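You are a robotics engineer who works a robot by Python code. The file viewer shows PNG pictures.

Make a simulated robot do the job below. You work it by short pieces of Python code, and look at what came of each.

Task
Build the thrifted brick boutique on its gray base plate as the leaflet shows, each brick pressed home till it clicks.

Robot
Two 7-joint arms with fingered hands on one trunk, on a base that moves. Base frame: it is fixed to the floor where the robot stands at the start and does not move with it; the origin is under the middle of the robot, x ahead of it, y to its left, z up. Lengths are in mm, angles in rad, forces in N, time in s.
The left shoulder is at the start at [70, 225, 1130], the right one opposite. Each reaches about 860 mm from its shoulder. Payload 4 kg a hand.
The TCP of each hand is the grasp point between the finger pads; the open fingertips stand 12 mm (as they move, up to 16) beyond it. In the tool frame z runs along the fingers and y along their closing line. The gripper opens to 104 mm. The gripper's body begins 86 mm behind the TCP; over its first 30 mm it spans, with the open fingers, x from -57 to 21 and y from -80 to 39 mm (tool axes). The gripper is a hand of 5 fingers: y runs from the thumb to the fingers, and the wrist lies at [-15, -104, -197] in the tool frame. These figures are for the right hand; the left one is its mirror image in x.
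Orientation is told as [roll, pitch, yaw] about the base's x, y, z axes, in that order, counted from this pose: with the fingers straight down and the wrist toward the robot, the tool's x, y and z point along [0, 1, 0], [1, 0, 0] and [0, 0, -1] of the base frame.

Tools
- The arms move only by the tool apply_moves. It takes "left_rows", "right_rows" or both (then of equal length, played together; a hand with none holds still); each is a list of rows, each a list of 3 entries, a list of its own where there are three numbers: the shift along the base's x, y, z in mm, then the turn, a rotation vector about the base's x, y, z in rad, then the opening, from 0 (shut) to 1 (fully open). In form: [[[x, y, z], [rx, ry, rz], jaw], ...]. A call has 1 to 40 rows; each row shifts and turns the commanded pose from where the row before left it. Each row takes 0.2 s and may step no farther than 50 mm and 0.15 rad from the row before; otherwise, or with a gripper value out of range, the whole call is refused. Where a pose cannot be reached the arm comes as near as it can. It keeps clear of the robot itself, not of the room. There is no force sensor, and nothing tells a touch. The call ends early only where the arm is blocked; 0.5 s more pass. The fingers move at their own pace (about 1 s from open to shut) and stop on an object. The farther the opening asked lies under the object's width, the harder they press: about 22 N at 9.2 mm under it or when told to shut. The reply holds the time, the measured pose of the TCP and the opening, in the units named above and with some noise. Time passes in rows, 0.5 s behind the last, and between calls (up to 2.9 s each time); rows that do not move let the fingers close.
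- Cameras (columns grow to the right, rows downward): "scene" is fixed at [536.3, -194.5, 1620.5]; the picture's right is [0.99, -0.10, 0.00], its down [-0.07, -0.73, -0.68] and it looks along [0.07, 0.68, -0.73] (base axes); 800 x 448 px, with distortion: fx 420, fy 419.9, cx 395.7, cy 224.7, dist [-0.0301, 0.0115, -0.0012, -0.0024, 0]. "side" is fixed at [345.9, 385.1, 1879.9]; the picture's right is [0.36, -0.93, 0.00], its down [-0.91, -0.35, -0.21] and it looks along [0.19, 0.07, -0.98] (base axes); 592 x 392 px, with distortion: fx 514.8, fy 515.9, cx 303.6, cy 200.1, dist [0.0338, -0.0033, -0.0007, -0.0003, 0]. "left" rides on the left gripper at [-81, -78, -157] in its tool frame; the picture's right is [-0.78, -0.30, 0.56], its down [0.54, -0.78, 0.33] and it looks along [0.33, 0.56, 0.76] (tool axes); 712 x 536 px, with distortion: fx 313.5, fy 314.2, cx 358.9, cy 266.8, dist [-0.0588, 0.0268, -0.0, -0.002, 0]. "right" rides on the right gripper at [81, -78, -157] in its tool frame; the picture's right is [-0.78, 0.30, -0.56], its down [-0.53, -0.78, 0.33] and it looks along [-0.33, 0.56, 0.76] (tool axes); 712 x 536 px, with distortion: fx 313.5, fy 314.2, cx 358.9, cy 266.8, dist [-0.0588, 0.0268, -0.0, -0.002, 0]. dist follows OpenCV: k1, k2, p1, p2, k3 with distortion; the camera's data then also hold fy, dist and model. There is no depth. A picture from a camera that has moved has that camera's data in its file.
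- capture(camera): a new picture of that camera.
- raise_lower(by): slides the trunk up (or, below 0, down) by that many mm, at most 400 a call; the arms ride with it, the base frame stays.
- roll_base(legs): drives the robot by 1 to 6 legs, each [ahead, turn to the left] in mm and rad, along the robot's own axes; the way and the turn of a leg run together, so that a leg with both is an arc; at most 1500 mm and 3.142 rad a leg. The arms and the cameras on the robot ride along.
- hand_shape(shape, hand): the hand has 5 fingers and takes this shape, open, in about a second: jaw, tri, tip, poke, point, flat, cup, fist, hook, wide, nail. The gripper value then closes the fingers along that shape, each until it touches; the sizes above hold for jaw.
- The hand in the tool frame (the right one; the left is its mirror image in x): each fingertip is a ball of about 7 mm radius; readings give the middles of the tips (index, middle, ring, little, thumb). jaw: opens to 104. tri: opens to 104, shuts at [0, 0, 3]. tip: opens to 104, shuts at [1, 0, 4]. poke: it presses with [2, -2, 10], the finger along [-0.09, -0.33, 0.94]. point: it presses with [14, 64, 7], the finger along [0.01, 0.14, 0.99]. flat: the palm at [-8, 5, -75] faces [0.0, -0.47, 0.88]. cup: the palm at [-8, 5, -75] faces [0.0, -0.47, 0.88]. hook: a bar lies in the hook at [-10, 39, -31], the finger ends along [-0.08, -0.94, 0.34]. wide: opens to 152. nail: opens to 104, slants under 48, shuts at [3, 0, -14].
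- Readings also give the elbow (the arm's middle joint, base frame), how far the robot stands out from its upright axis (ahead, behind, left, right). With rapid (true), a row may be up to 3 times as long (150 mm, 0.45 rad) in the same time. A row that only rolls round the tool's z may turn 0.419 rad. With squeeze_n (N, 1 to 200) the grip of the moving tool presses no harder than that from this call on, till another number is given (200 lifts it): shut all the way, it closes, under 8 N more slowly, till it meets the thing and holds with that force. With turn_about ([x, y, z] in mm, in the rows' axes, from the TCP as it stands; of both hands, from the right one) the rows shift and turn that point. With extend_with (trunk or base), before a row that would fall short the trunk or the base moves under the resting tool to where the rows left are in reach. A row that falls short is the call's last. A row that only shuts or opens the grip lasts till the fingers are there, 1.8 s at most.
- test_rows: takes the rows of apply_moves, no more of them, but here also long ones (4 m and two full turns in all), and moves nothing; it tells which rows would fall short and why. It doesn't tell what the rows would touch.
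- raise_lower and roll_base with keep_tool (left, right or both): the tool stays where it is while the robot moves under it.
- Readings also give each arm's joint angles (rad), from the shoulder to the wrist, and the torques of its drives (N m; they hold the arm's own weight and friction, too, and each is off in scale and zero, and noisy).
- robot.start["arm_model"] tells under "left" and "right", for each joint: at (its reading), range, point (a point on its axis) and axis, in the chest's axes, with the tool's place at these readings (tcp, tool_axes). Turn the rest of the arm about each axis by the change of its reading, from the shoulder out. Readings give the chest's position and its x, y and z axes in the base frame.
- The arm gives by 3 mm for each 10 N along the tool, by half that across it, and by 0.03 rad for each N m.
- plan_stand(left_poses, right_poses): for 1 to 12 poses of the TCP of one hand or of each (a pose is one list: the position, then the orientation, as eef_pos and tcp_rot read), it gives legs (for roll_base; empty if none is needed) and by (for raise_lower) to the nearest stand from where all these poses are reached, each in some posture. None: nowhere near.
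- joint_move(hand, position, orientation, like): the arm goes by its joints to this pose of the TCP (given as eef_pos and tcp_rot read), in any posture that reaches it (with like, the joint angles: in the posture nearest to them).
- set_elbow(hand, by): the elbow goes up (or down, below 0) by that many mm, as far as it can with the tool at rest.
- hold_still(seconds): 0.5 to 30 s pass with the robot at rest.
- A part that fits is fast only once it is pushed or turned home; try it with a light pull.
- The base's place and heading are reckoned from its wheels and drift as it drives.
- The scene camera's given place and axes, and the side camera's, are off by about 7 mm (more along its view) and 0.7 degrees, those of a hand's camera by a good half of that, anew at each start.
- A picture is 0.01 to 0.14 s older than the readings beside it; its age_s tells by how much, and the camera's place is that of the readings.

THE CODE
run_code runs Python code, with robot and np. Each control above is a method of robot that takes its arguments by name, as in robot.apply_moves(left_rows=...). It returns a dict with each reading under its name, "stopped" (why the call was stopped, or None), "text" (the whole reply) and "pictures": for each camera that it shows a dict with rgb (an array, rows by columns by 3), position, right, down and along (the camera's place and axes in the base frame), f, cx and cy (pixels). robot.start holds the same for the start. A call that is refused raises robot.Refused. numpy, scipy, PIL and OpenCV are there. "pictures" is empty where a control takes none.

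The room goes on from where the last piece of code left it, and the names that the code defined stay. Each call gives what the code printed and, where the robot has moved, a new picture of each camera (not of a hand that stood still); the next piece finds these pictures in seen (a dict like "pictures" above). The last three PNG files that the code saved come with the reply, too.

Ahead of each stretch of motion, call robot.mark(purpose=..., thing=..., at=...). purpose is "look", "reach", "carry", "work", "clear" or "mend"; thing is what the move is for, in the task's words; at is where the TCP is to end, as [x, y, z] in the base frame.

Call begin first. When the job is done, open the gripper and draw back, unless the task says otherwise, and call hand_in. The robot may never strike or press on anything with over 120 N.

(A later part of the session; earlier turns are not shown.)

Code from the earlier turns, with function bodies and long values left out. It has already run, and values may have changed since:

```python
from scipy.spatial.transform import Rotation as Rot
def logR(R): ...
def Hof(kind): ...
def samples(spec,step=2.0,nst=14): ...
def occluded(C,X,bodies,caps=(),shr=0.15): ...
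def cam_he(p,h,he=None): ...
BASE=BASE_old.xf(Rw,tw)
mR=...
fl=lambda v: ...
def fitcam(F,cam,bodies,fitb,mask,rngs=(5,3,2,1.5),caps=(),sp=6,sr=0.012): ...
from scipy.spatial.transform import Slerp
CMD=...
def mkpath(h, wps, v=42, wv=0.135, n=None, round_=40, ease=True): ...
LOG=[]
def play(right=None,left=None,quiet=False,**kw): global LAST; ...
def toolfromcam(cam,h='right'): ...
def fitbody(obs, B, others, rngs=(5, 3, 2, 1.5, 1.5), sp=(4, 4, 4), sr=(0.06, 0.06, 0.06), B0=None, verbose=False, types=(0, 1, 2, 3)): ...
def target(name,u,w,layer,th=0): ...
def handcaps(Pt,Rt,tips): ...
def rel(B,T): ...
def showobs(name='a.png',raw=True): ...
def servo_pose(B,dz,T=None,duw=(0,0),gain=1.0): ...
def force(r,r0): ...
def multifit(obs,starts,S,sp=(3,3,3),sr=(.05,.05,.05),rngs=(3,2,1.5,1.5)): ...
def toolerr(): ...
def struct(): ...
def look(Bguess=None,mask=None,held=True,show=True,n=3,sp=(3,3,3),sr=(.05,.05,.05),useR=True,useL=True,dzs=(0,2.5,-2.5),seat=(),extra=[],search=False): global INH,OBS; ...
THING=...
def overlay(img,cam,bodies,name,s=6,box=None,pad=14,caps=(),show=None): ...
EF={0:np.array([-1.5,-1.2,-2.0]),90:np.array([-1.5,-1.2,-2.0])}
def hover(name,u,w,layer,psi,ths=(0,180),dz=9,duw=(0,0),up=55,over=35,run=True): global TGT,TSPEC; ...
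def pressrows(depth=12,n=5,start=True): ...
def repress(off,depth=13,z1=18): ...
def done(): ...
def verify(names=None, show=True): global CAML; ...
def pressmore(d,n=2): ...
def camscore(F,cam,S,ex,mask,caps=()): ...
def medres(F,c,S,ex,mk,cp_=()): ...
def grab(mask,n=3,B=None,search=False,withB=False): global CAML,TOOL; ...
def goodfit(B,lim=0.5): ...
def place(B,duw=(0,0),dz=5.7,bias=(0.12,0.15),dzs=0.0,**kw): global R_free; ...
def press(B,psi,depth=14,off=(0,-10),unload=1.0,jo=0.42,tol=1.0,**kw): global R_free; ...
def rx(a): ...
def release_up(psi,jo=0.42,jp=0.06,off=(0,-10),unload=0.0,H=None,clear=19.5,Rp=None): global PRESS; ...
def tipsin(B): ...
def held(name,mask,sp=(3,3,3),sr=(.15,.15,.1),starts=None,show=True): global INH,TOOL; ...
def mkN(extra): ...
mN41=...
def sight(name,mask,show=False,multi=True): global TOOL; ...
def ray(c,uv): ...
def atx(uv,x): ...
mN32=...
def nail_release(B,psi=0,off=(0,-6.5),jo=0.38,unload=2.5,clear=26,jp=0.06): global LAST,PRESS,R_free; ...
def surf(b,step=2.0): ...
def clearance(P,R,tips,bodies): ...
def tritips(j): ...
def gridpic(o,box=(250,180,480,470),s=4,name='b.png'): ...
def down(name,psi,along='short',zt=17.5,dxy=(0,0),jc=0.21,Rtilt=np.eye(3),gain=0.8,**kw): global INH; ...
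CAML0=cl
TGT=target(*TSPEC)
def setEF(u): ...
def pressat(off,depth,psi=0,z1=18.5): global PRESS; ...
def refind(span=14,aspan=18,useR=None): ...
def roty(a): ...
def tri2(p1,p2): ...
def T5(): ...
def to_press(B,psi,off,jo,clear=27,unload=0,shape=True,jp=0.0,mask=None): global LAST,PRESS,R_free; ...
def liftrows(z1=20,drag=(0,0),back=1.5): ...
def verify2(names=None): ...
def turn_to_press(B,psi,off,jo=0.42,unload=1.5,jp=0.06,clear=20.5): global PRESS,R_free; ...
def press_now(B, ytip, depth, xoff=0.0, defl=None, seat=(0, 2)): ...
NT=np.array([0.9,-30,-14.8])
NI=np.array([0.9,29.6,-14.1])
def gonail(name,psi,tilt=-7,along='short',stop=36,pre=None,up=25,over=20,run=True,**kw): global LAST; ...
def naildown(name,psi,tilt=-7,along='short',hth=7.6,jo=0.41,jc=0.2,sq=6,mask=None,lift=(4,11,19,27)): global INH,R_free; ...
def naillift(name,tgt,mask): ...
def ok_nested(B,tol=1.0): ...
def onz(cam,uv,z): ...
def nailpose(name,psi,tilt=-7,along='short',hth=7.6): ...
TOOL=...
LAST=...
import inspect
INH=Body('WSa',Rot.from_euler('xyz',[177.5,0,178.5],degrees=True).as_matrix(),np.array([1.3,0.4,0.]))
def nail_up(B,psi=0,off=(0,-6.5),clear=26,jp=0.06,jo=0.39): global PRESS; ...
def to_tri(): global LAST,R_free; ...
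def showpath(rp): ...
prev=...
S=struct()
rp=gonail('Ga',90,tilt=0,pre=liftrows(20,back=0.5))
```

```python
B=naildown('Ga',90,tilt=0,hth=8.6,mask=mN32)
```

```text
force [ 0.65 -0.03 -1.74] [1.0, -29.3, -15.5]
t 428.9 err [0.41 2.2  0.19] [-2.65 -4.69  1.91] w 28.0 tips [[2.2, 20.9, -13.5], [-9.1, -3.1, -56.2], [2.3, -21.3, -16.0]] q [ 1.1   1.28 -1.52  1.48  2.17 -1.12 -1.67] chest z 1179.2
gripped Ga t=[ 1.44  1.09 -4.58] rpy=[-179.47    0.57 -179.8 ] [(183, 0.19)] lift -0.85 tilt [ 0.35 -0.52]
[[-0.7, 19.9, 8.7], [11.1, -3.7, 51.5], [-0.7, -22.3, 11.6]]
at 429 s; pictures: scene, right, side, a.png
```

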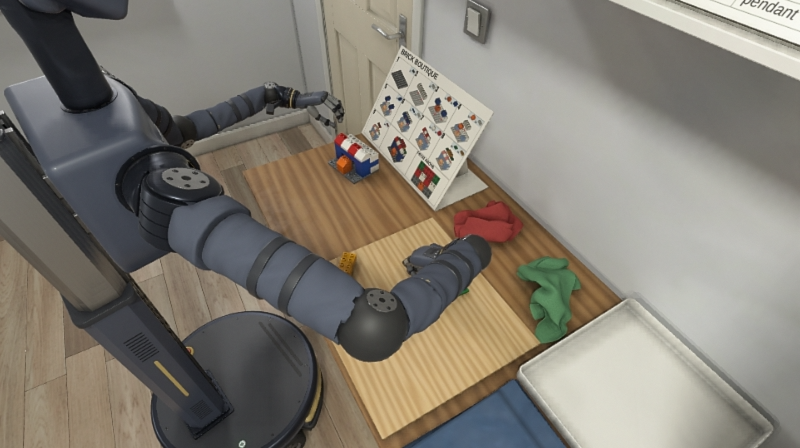

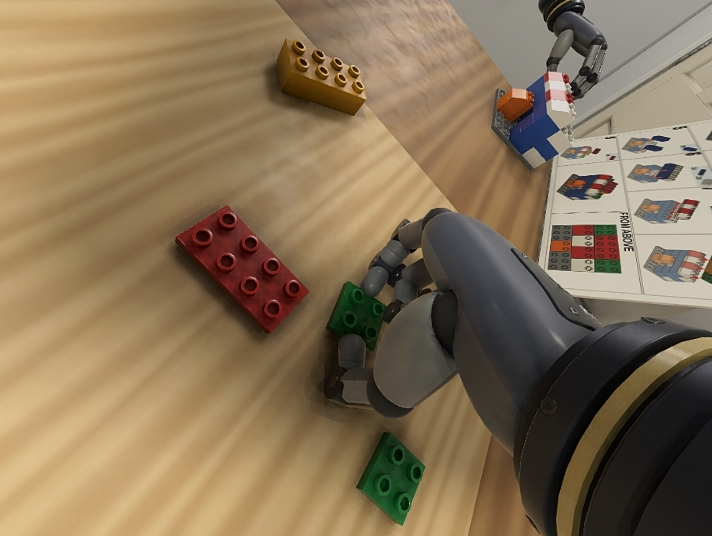

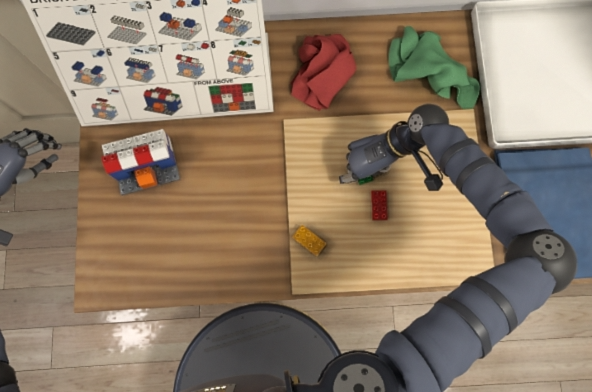

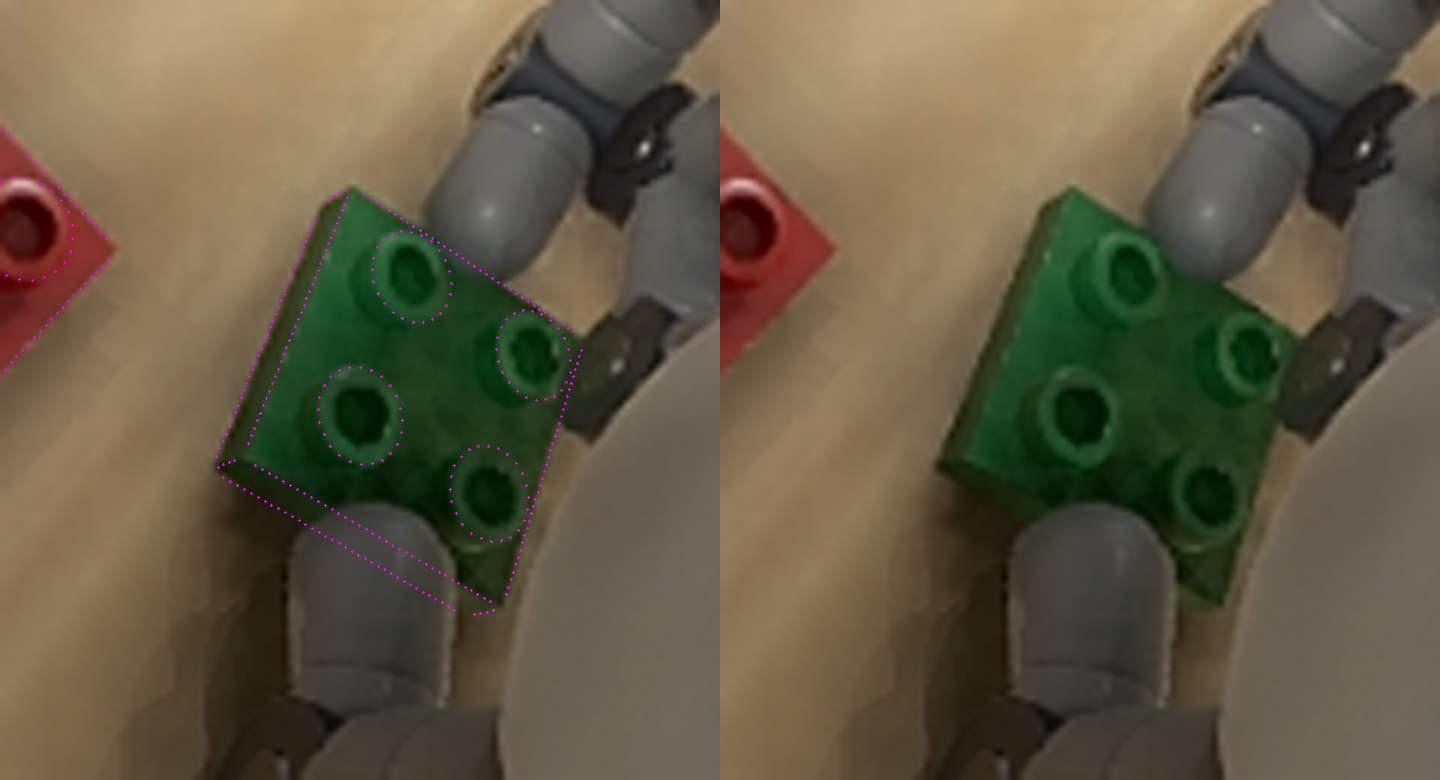

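```python
B=naillift('Ga',(48,32,3,90),mN32)
```

```text
t 430.1 err [-0.09  2.7  -0.11] [-2.65 -4.69  1.91] w 26.8 tips [[2.2, 20.9, -13.5], [-9.7, -2.2, -59.0], [2.3, -21.3, -16.0]] q [ 1.14  1.31 -1.5   1.53  2.16 -1.17 -1.62] chest z 1179.2
held Ga t=[ 1.18  1.23 -2.99] rpy=[-179.59    4.45 -179.73] [(195, 0.16)] lift 24.17 tilt [ 0.22 -4.43] tips [[-0.3, 19.7, 10.4], [15.2, -3.0, 55.0], [-0.0, -22.4, 13.2]]
at 430 s; pictures: scene, right, side, a.png
```

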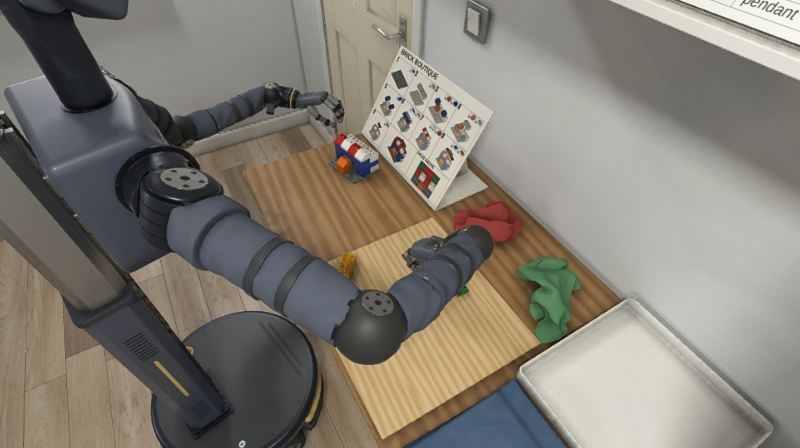

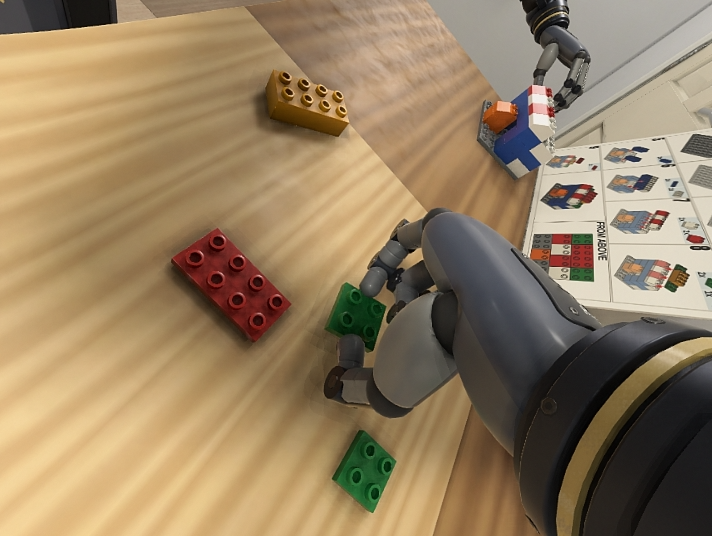

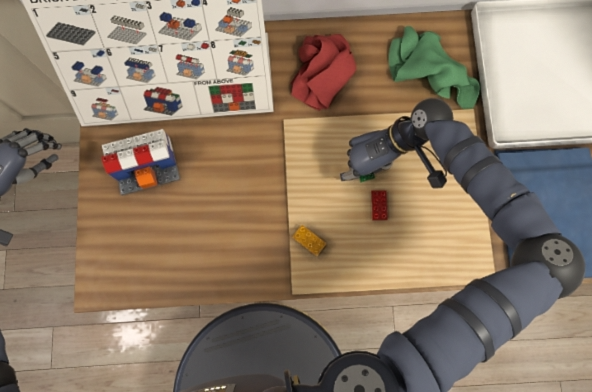

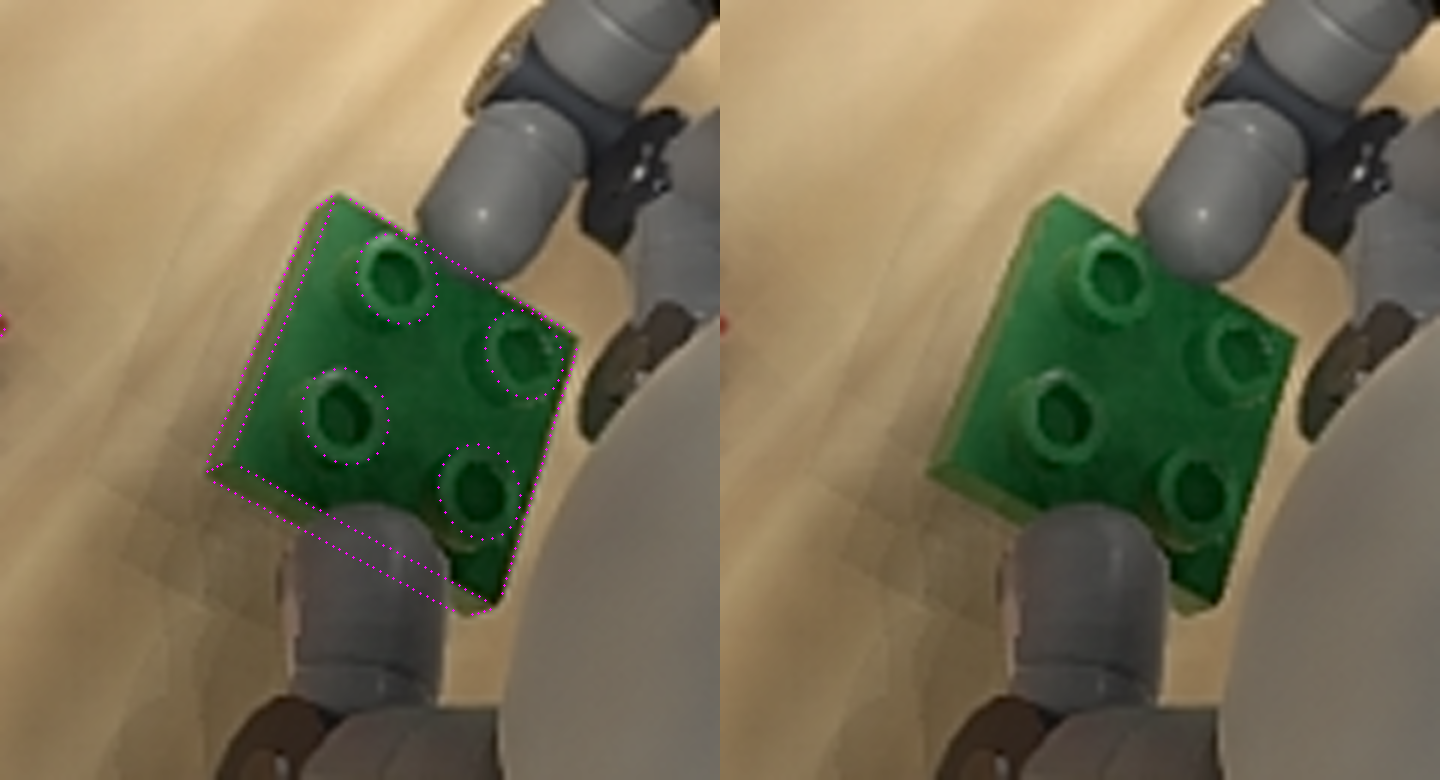

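```python
MASK=mN32
INH.t=INH.t+np.array([0.6,-0.6,-1.2]); EF[90]=np.array([0.5,2.0,-1.5])
rp=hover('Ga',48,32,3,90,ths=(0,90,180,270),dz=9,duw=(0,5),up=60,over=42,run=False)
showpath(rp)
tips=LAST['right_fingertips']
for P,R,j in rp[-5:]: print(clearance(P,R,tips,struct()))
```

```text
('Ga', 48, 32, 3, 90) rot from nominal 4.5 rows 16
[ 445.4 -154.4   58.9] 856.5
[ 431.2 -147.6   93.3] 891.0
[ 402.4 -134.   116.5] 914.2
[ 365.3 -116.3  116.7] 914.4
[328.1 -98.6 116.7] 914.4
[290.9 -80.9 116.7] 914.4
[253.7 -63.2 116.7] 914.4
[216.5 -45.5 116.8] 914.4
[179.3 -27.8 116.8] 914.5
[142.1 -10.1 116.8] 914.5
[105.    7.7 116.8] 914.5
[ 68.5  25.  111.5] 909.2
[48.3 34.6 99.1] 896.8
[47.5 35.  87.4] 885.1
[47.5 35.  79. ] 876.7
[47.5 35.  74.8] 872.5
[]
[]
[('WSb', np.float64(14.8)), ('RSb', np.float64(14.3))]
[('W5', np.float64(10.4)), ('WSb', np.float64(11.5)), ('RSb', np.float64(10.9))]
[('W5', np.float64(6.2)), ('WSb', np.float64(10.6)), ('RSb', np.float64(10.3))]
at 430 s; pictures: scene, side
```

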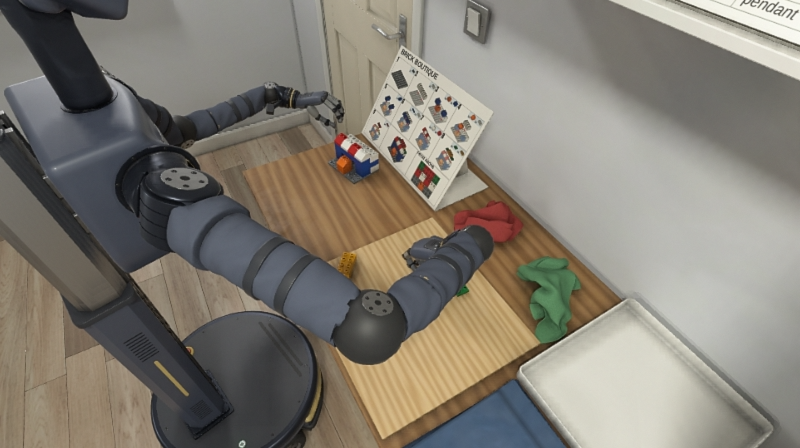

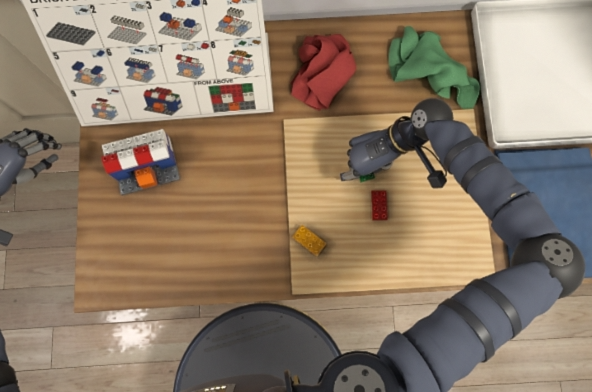

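```python
rp=hover('Ga',48,32,3,90,ths=(0,90,180,270),dz=9,duw=(0,5),up=60,over=42)
R_free=LAST
B=look()
print(B.sd)
```

```text
('Ga', 48, 32, 3, 90) rot from nominal 4.5 rows 16
t 433.8 err [-0.33  0.83 -0.68] [-3.29 -0.94  3.37] w 27.0 tips [[1.3, 20.0, -14.2], [-9.7, -2.2, -59.0], [1.1, -22.2, -13.8]] q [ 1.35  0.14 -1.51  0.74  2.01 -1.17 -1.12] chest z 1179.3
plate moved [ 0.44 -0.07] -0.03 fitR (1804, 0.23) fitL (1630, 0.35)
Ga off uwz [-0.77  5.35  7.86] rot [3.16 1.57 1.2 ] fit [(202, 0.21), (42, 0.65)] | tool-cmd [ 0.02  1.05 -1.6 ] [-0.14 -0.23  0.27] inh [ 0.5   0.44 -3.24] [-177.88    7.78  179.44]
[0.11 0.18 0.22 0.69 0.65 0.44]
at 434 s; pictures: scene, right, side, a.png
```

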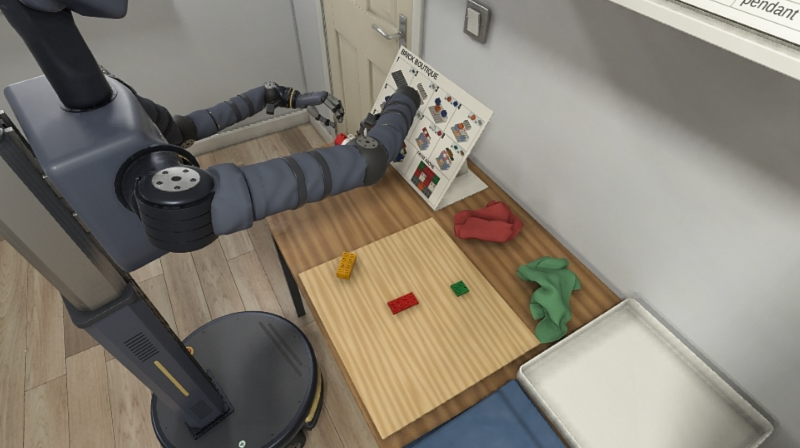

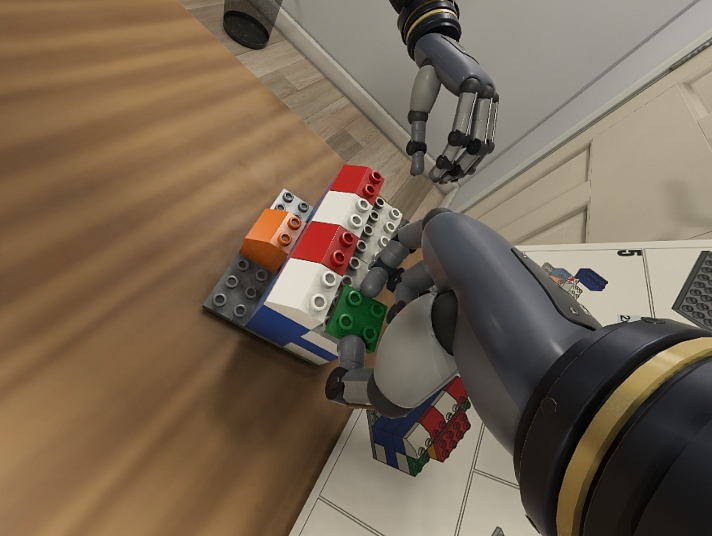

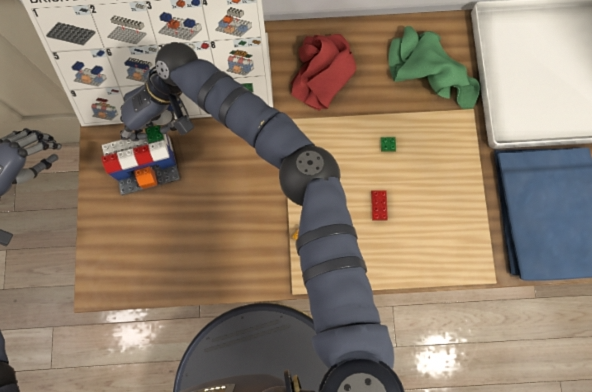

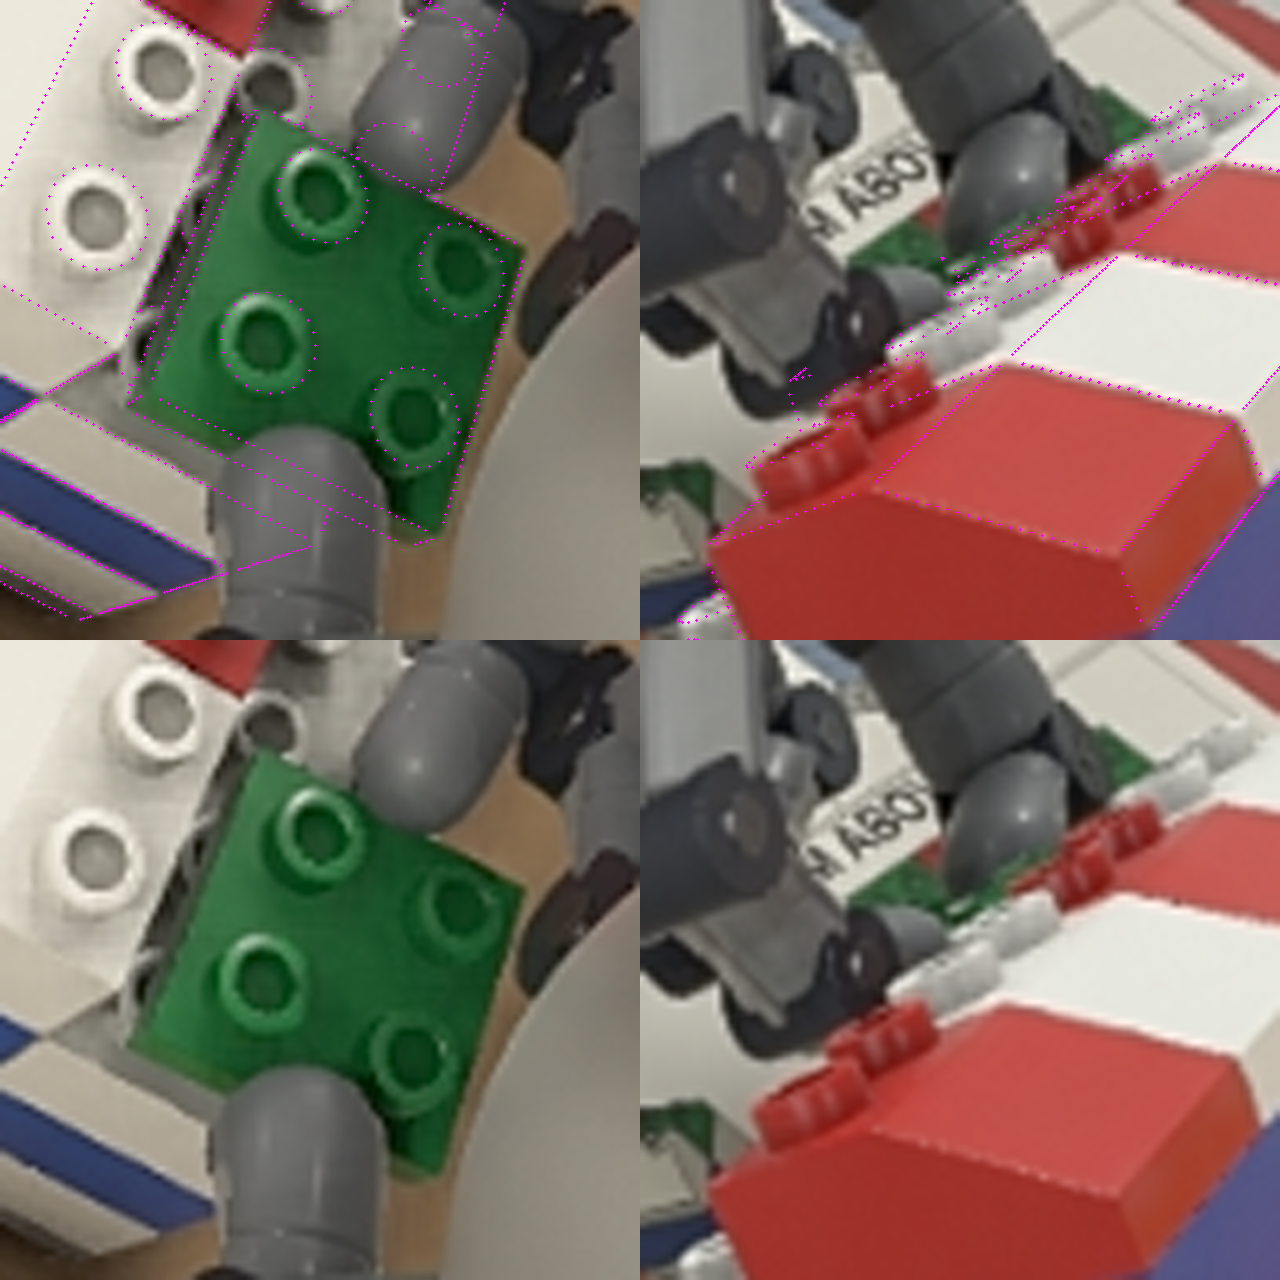

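```python
def fitR(B,dz=None,sr=(.08,.08,.05),o=None):
    o=o or OBS; S=struct(); obs=[(o['Fr'],o['cr'],o['mask'],())]
    if dz is None: B2=fitbody(obs,B,S,rngs=(2,1.5,1.5),sp=(4,4,4),sr=sr)
    else:
        ray=(B.t-o['cr'].C); ray/=ray[2]; B0=B.moved(ray*(TGT.t[2]+dz-B.t[2]),[0,0,0])
        B2=fitbody(obs,B0,S,rngs=(2,1.5,1.5),sp=(4,4,.03),sr=sr)
    d,a=rel(B2,TGT); print('R-only',dz,'off',d,'rot',a,B2.q,'sd',B2.sd); return B2
B1=fitR(B)
for dz in (7,8,9): fitR(B,dz)
```

```text
R-only None off [-1.05  5.61  7.42] rot [3.83 2.11 1.2 ] [(201, 0.2)] sd [0.12 0.52 0.71 0.92 0.76 0.46]
R-only 7 off [-1.28  5.8   7.  ] rot [4.04 2.27 1.26] [(201, 0.2)] sd [0.12 0.15 0.03 0.82 0.77 0.47]
R-only 8 off [-0.73  5.35  8.  ] rot [3.51 1.86 1.14] [(202, 0.21)] sd [0.12 0.14 0.03 0.81 0.74 0.46]
R-only 9 off [-0.18  4.89  9.  ] rot [2.93 1.37 1.05] [(202, 0.27)] sd [0.12 0.15 0.03 0.81 0.75 0.47]
at 434 s; pictures: none, as the robot has not moved
```

```python
B=fitR(B,8.2)
def servo2(B,dz,duw=(0,0),g=(1,1,1)):
    want=TGT.t+BASE.R@np.array([duw[0],duw[1],dz]); rv=BASE.R.T@logR(TGT.R@B.R.T)*np.array(g); dR=Rot.from_rotvec(BASE.R@rv).as_matrix()
    P,R,j=CMD['right']; Pt=TOOL[0]
    return P+(want+dR@(Pt-B.t)-Pt),dR@R,j
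def lookR(bias=0.8,dz=None,**kw):
    global INH
    B=look(useL=False,show=False,sr=(.08,.08,.05),**kw); d,a=rel(B,TGT); B=fitR(B,d[2]+bias if dz is None else dz); OBS['B']=B
    if kw.get('held',True): INH=B.xf(TOOL[1].T,-TOOL[1].T@TOOL[0]); print('inh',INH,'tool z over target',round(TOOL[0][2]-TGT.t[2],2))
    showobs(); return B
play(right=mkpath('right',[servo2(B,6.2,(0,0.5),(0,0.6,1))],n=3))
B=lookR()
```

```text
R-only 8.2 off [-0.62  5.26  8.2 ] rot [3.4  1.75 1.13] [(202, 0.22)] sd [0.12 0.14 0.03 0.81 0.74 0.46]
t 434.5 err [ 0.22  0.89 -1.09] [-1.12 -1.63  9.05] w 27.4 tips [[1.9, 19.9, -14.8], [-9.7, -2.2, -59.0], [1.1, -22.2, -13.8]] q [ 1.35  0.16 -1.52  0.8   1.99 -1.15 -1.07] chest z 1179.2
plate moved [-0.3   0.05] 0.01 fitR (1752, 0.23) fitL (1627, 0.36)
Ga off uwz [-0.71  2.44  5.32] rot [4.99 3.44 0.84] fit [(156, 0.24)] | tool-cmd [-0.72  2.54 -1.33] [-0.01  0.03  0.7 ] inh [ 0.02  0.61 -2.47] [-175.23    9.49  179.28]
R-only 6.118884083076676 off [-0.3   2.03  6.12] rot [4.82 3.17 0.83] [(156, 0.28)] sd [0.14 0.17 0.03 0.92 0.89 0.58]
inh Ga t=[ 0.48  0.18 -3.23] rpy=[-175.5     9.32  179.27] tool z over target 2.87
at 435 s; pictures: scene, right, side, a.png
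```

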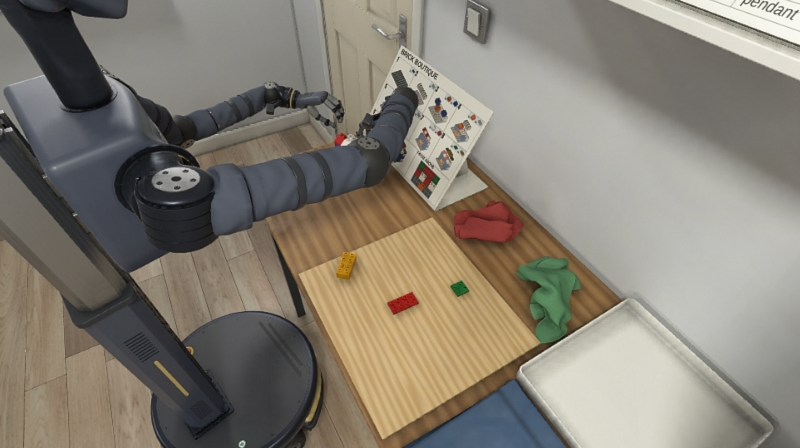

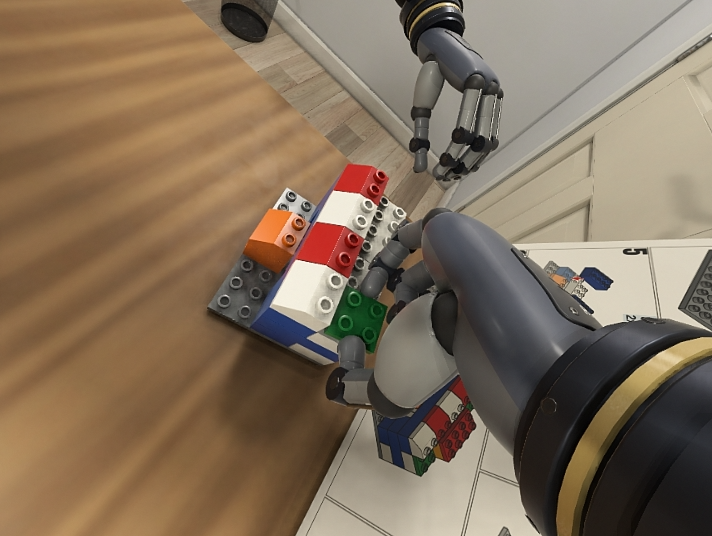

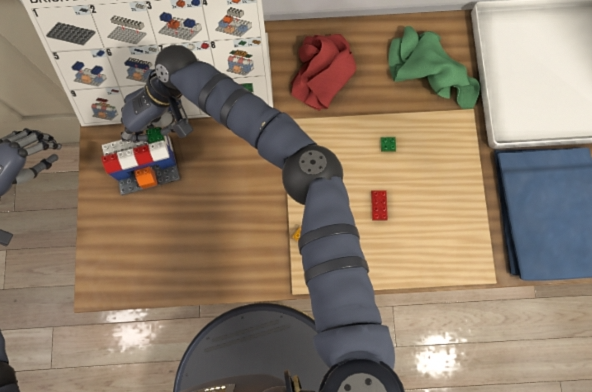

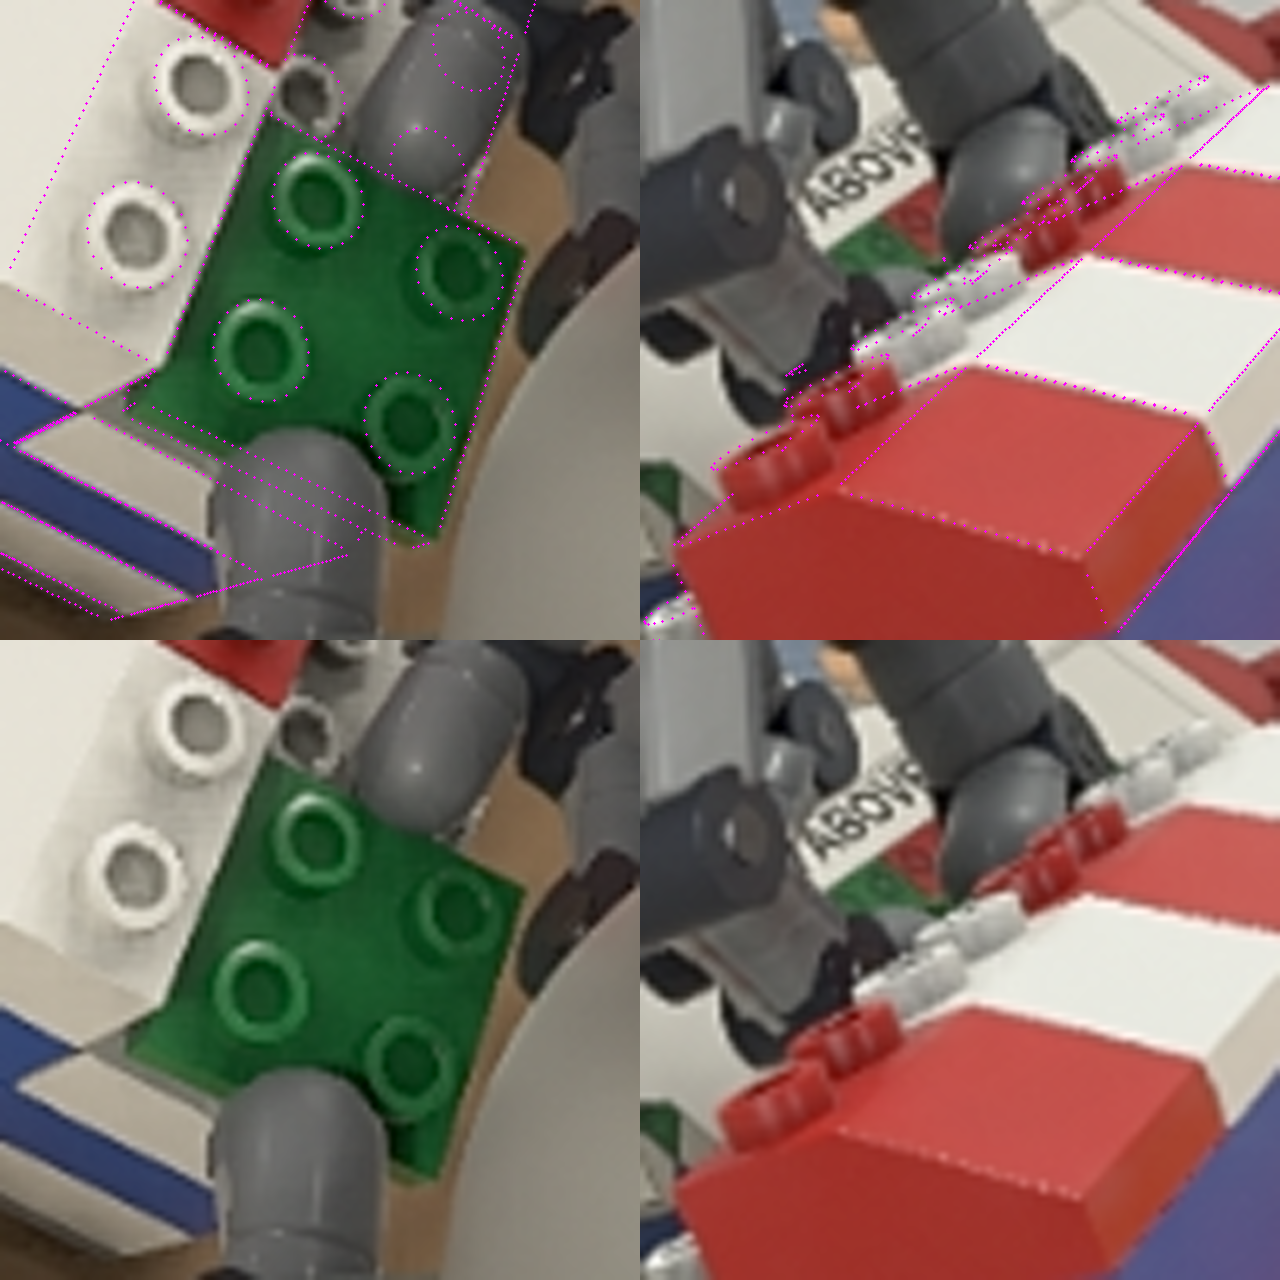

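```python
P1,R1,j=servo2(B,6.0,(0,-0.2),(0.45,0.7,1)); P2,R2,_=servo2(B,2.4,(0,-0.5),(0.45,0.7,1)); P0,R0c,_=CMD['right']
sl=Slerp([0,1],Rot.from_matrix([R0c,R1]))
play(right=[((P0+P1)/2,sl(.5).as_matrix(),j),(P1,R1,j),(P1*.55+P2*.45,R2,j),(P2,R2,j)])
B=lookR()
for dz in (3.4,4.0,4.5): fitR(B,dz)
print('force',force(LAST,R_free))
```

```text
t 435.7 err [-0.73  1.95  0.92] [-2.12 -1.14  4.83] w 27.2 tips [[2.6, 19.9, -14.2], [-9.7, -2.2, -59.0], [2.2, -22.0, -14.1]] q [ 1.36  0.12 -1.54  0.75  1.98 -1.19 -1.03] chest z 1179.3
plate moved [ 0.05 -1.33] -0.69 fitR (1756, 0.26) fitL (1606, 0.35)
Ga off uwz [-0.75  0.02  3.8 ] rot [1.33 1.77 0.39] fit [(147, 0.28)] | tool-cmd [-0.89  1.39 -0.42] [-0.04 -0.38  0.31] inh [ 0.79  0.28 -3.7 ] [-174.25    8.01  179.14]
R-only 4.6034108431726235 off [-0.43 -0.37  4.6 ] rot [0.82 1.71 0.57] [(148, 0.28)] sd [0.14 0.18 0.03 1.02 0.9  0.52]
inh Ga t=[ 1.26 -0.1  -4.43] rpy=[-174.33    7.51  178.92] tool z over target 0.07
R-only 3.4 off [-0.92  0.2   3.4 ] rot [1.42 1.95 0.39] [(147, 0.25)] sd [0.14 0.18 0.03 1.03 0.93 0.52]
R-only 4.0 off [-0.67 -0.09  4.  ] rot [1.06 1.78 0.47] [(148, 0.28)] sd [0.14 0.18 0.03 1.02 0.92 0.52]
R-only 4.5 off [-0.47 -0.33  4.5 ] rot [0.85 1.73 0.57] [(149, 0.3)] sd [0.14 0.18 0.03 1.03 0.91 0.52]
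force [-0.7  -1.03 -0.99]
at 436 s; pictures: scene, side, a.png
```

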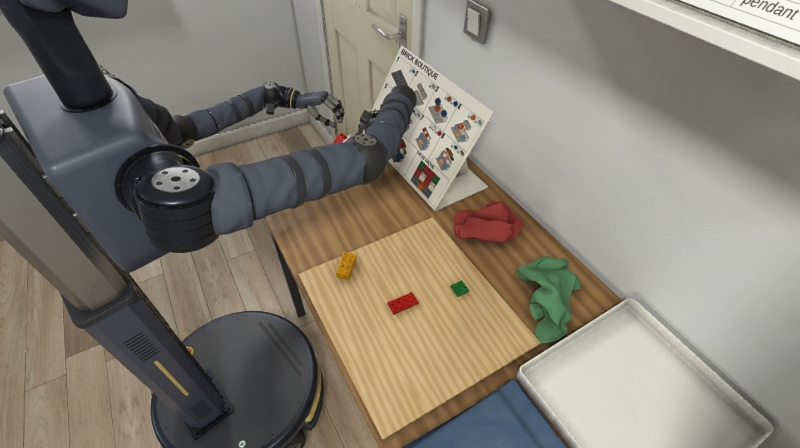

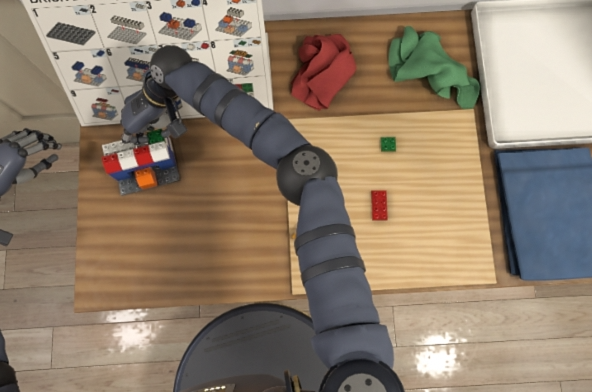

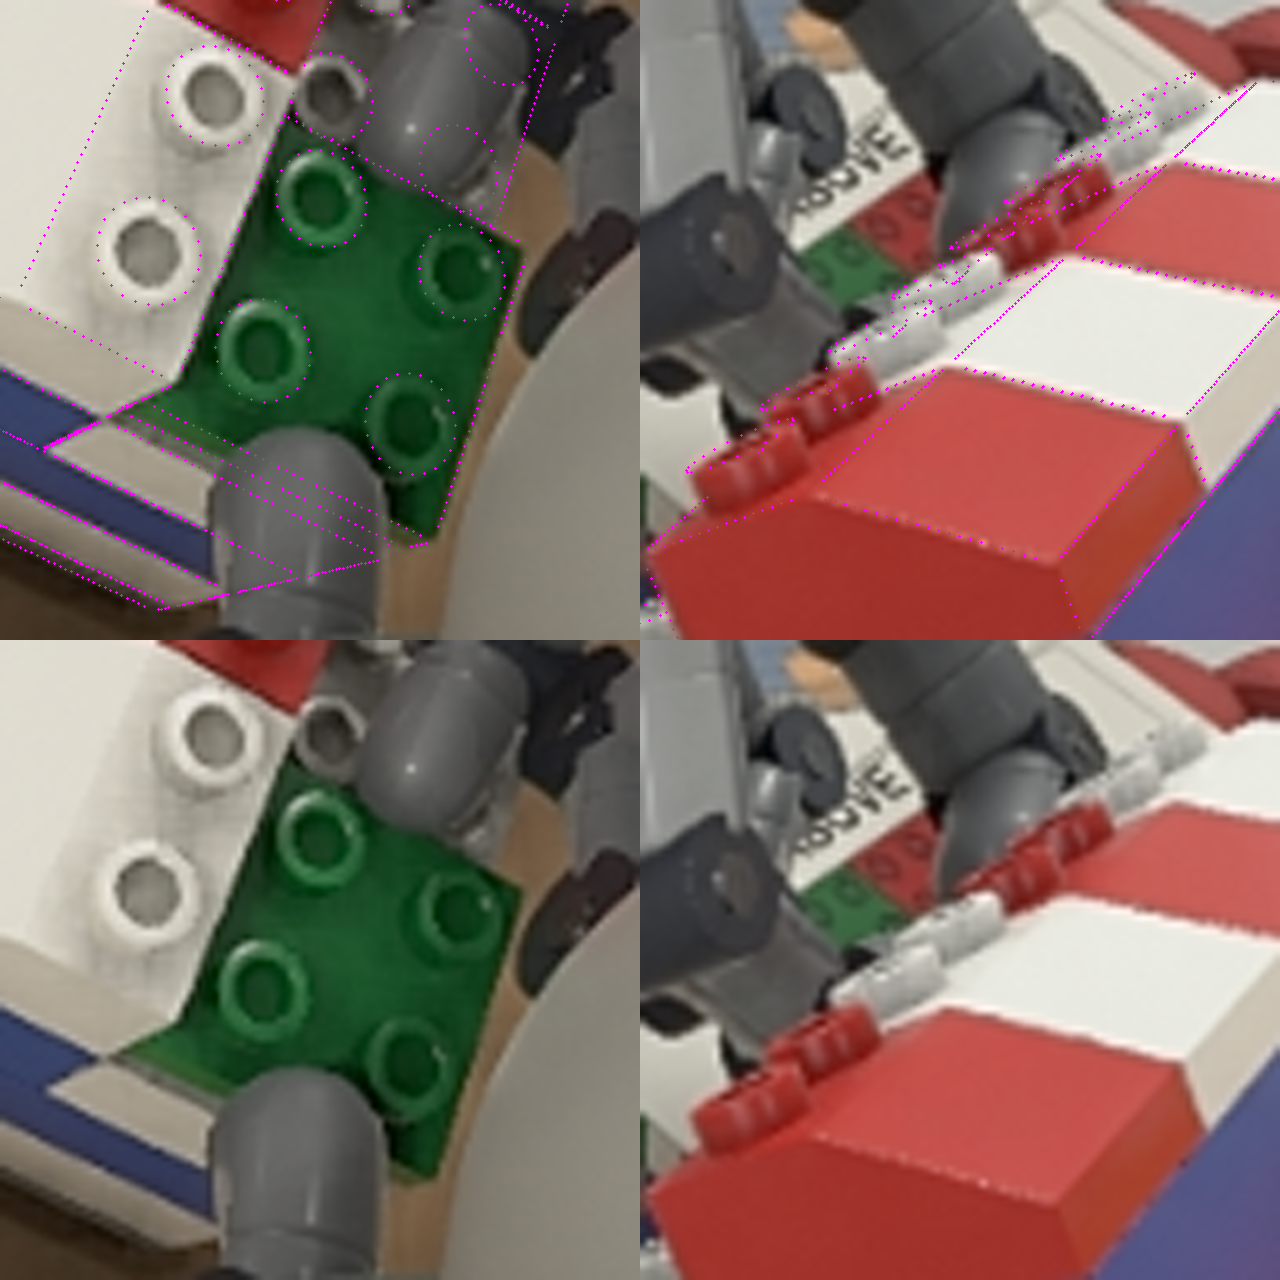

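```python
P,R,j=CMD['right']; d=BASE.R@np.array([0.7,0.15,0]); R2=Rot.from_rotvec(BASE.R@np.radians([0,-0.8,-0.3])).as_matrix()@R
play(right=[(P+d*.5+[0,0,0.9],R2,j),(P+d+[0,0,0.4],R2,j),(P+d+[0,0,-1.0],R2,j)])
B=lookR(bias=0.45)
for dz in (3.4,4.0): fitR(B,dz)
print('force',force(LAST,R_free))
```

```text
t 436.4 err [-0.47  2.22  0.32] [-0.11 -0.58  2.14] w 27.2 tips [[2.6, 19.9, -14.2], [-9.7, -2.2, -59.0], [2.6, -22.2, -15.0]] q [ 1.36  0.13 -1.54  0.76  1.97 -1.18 -1.01] chest z 1179.3
plate moved [ 0.08 -0.55] -0.24 fitR (1771, 0.27) fitL (1596, 0.36)
Ga off uwz [-0.01  0.08  3.64] rot [ 0.85 -0.33 -0.23] fit [(146, 0.27)] | tool-cmd [-0.64  1.12  0.2 ] [ 0.03 -0.29  0.11] inh [ 1.37  0.2  -3.85] [-175.6     7.42  179.45]
R-only 4.094318277970906 off [ 0.09 -0.12  4.09] rot [ 0.64 -0.08 -0.17] [(145, 0.28)] sd [0.15 0.2  0.03 1.04 0.97 0.54]
inh Ga t=[ 1.62  0.06 -4.27] rpy=[-175.36    7.21  179.37] tool z over target -0.31
R-only 3.4 off [-0.09  0.2   3.4 ] rot [ 0.95 -0.39 -0.27] [(146, 0.27)] sd [0.15 0.19 0.03 1.   0.96 0.54]
R-only 4.0 off [ 0.04 -0.07  4.  ] rot [ 0.66 -0.04 -0.17] [(145, 0.29)] sd [0.15 0.2  0.03 1.04 0.97 0.54]
force [-0.53  0.1  -2.39]
at 436 s; pictures: scene, side, a.png
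```

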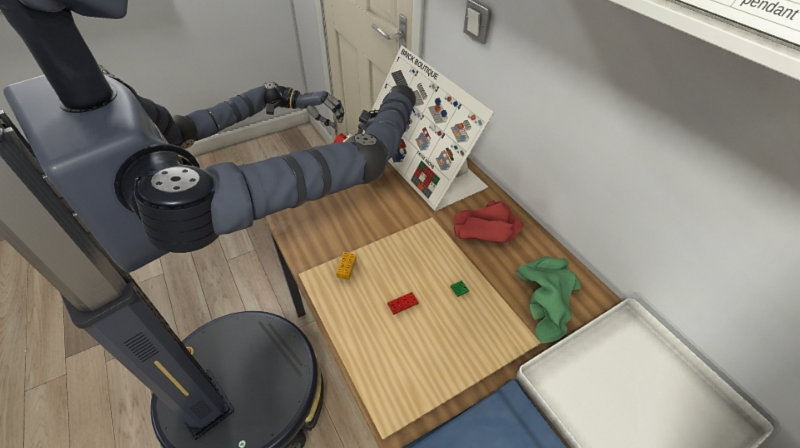

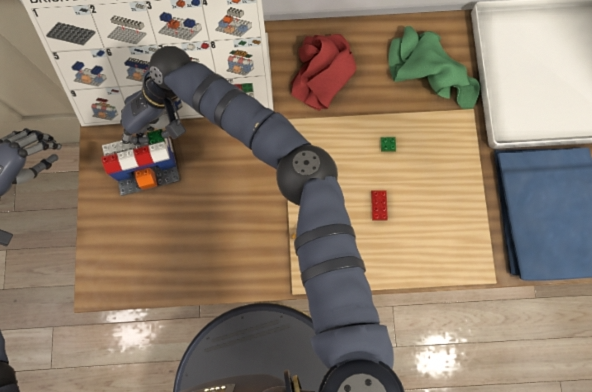

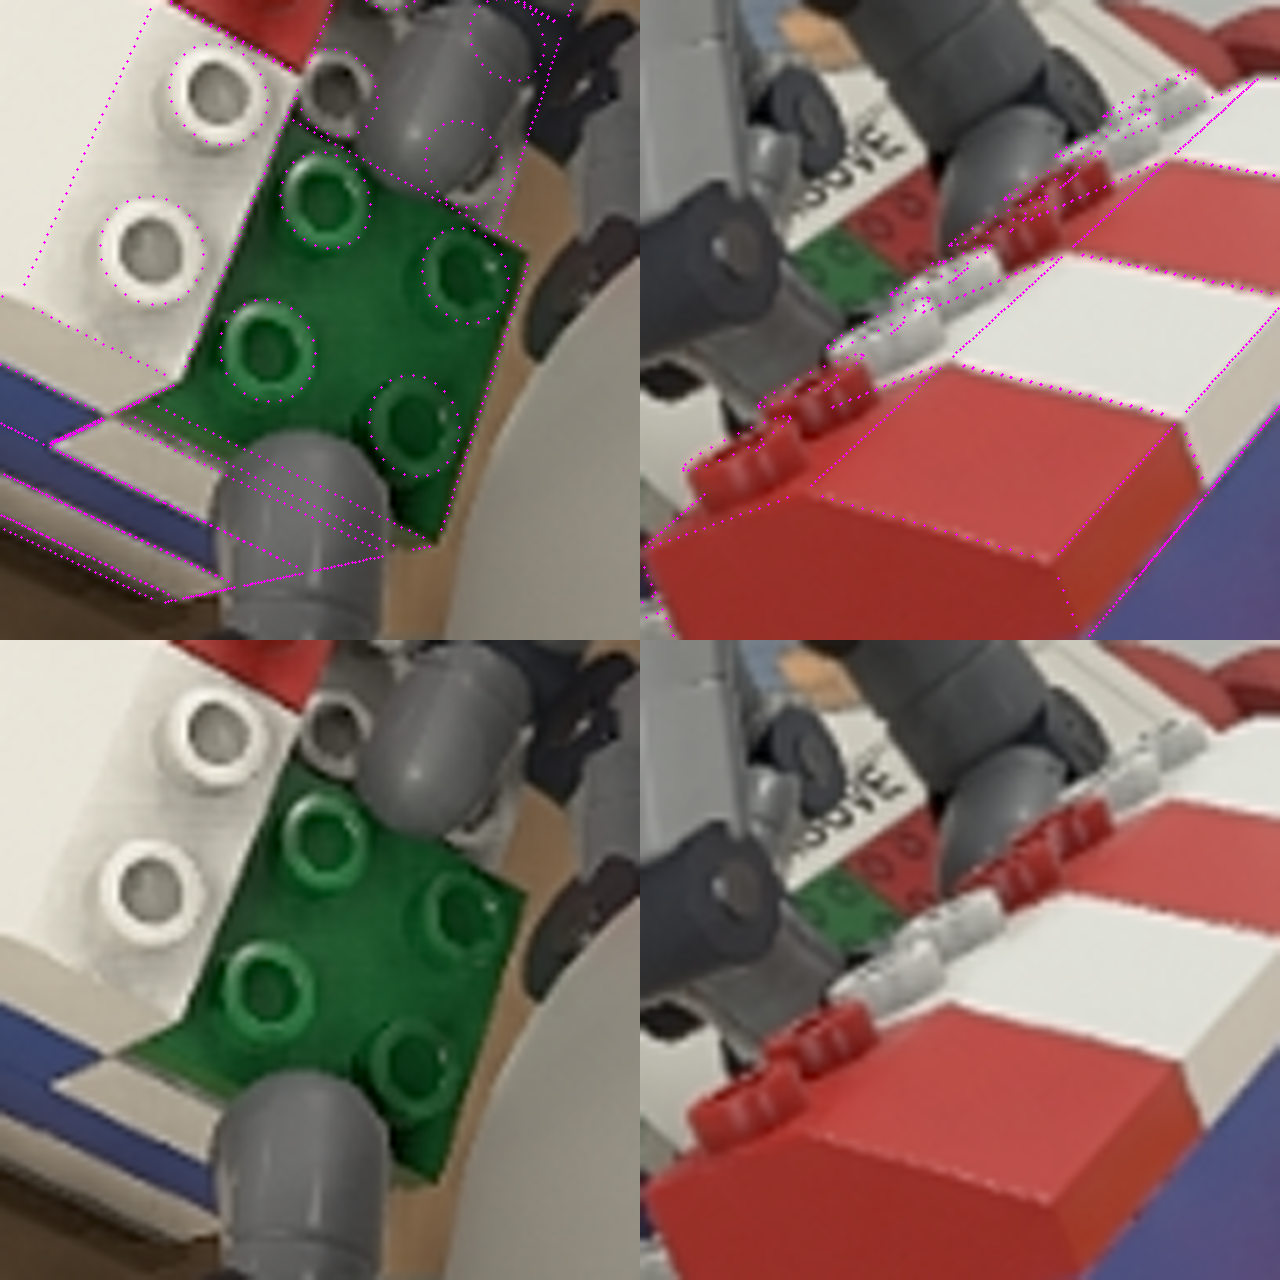

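```python
robot.mark(purpose='work',thing=THING[B.name],at=fl(TGT.t+[0,0,Hof(B.spec[2])+14]))
P,R,j=CMD['right']; Pa=P+[0,0,3.0]
play(right=[(P+[0,0,1.4],R,0.30),(Pa,R,0.37),(Pa+[0,0,0.7],R,0.39)])
B=lookR(bias=0.0,Bguess=B,held=False,dzs=(0,),seat=(3.5,),mask=mN41)
for dz in (3.4,4.0): fitR(B,dz)
print(tipsin(B))
```

```text
t 437.8 err [ 1.23  1.82 -1.78] [ 0.25 -2.78  2.3 ] w 41.4 tips [[1.9, 27.0, -13.9], [-8.7, -2.9, -48.0], [1.6, -27.5, -15.4]] q [ 1.37  0.13 -1.54  0.76  1.97 -1.18 -1.01] chest z 1179.2
plate moved [-0.26 -0.08] 0.02 fitR (1845, 0.26) fitL (1611, 0.37)
Ga off uwz [0.06 0.12 3.41] rot [ 0.48 -0.66 -0.36] fit [(188, 0.31)] | tool-cmd [-0.91  1.24 -1.93] [ 0.01 -0.31  0.13]
R-only 3.413157882547121 off [0.06 0.12 3.41] rot [ 0.54 -0.71 -0.39] [(188, 0.31)] sd [0.13 0.15 0.03 0.85 0.92 0.51]
R-only 3.4 off [0.06 0.13 3.4 ] rot [ 0.56 -0.7  -0.4 ] [(188, 0.3)] sd [0.13 0.15 0.03 0.85 0.92 0.51]
R-only 4.0 off [ 0.34 -0.16  4.  ] rot [ 0.33 -1.07 -0.36] [(189, 0.31)] sd [0.13 0.14 0.03 0.82 0.91 0.51]
[[1.1, 27.5, 9.9], [15.6, -0.1, 44.5], [1.2, -26.8, 15.2]]
at 438 s; pictures: scene, right, side, a.png
```

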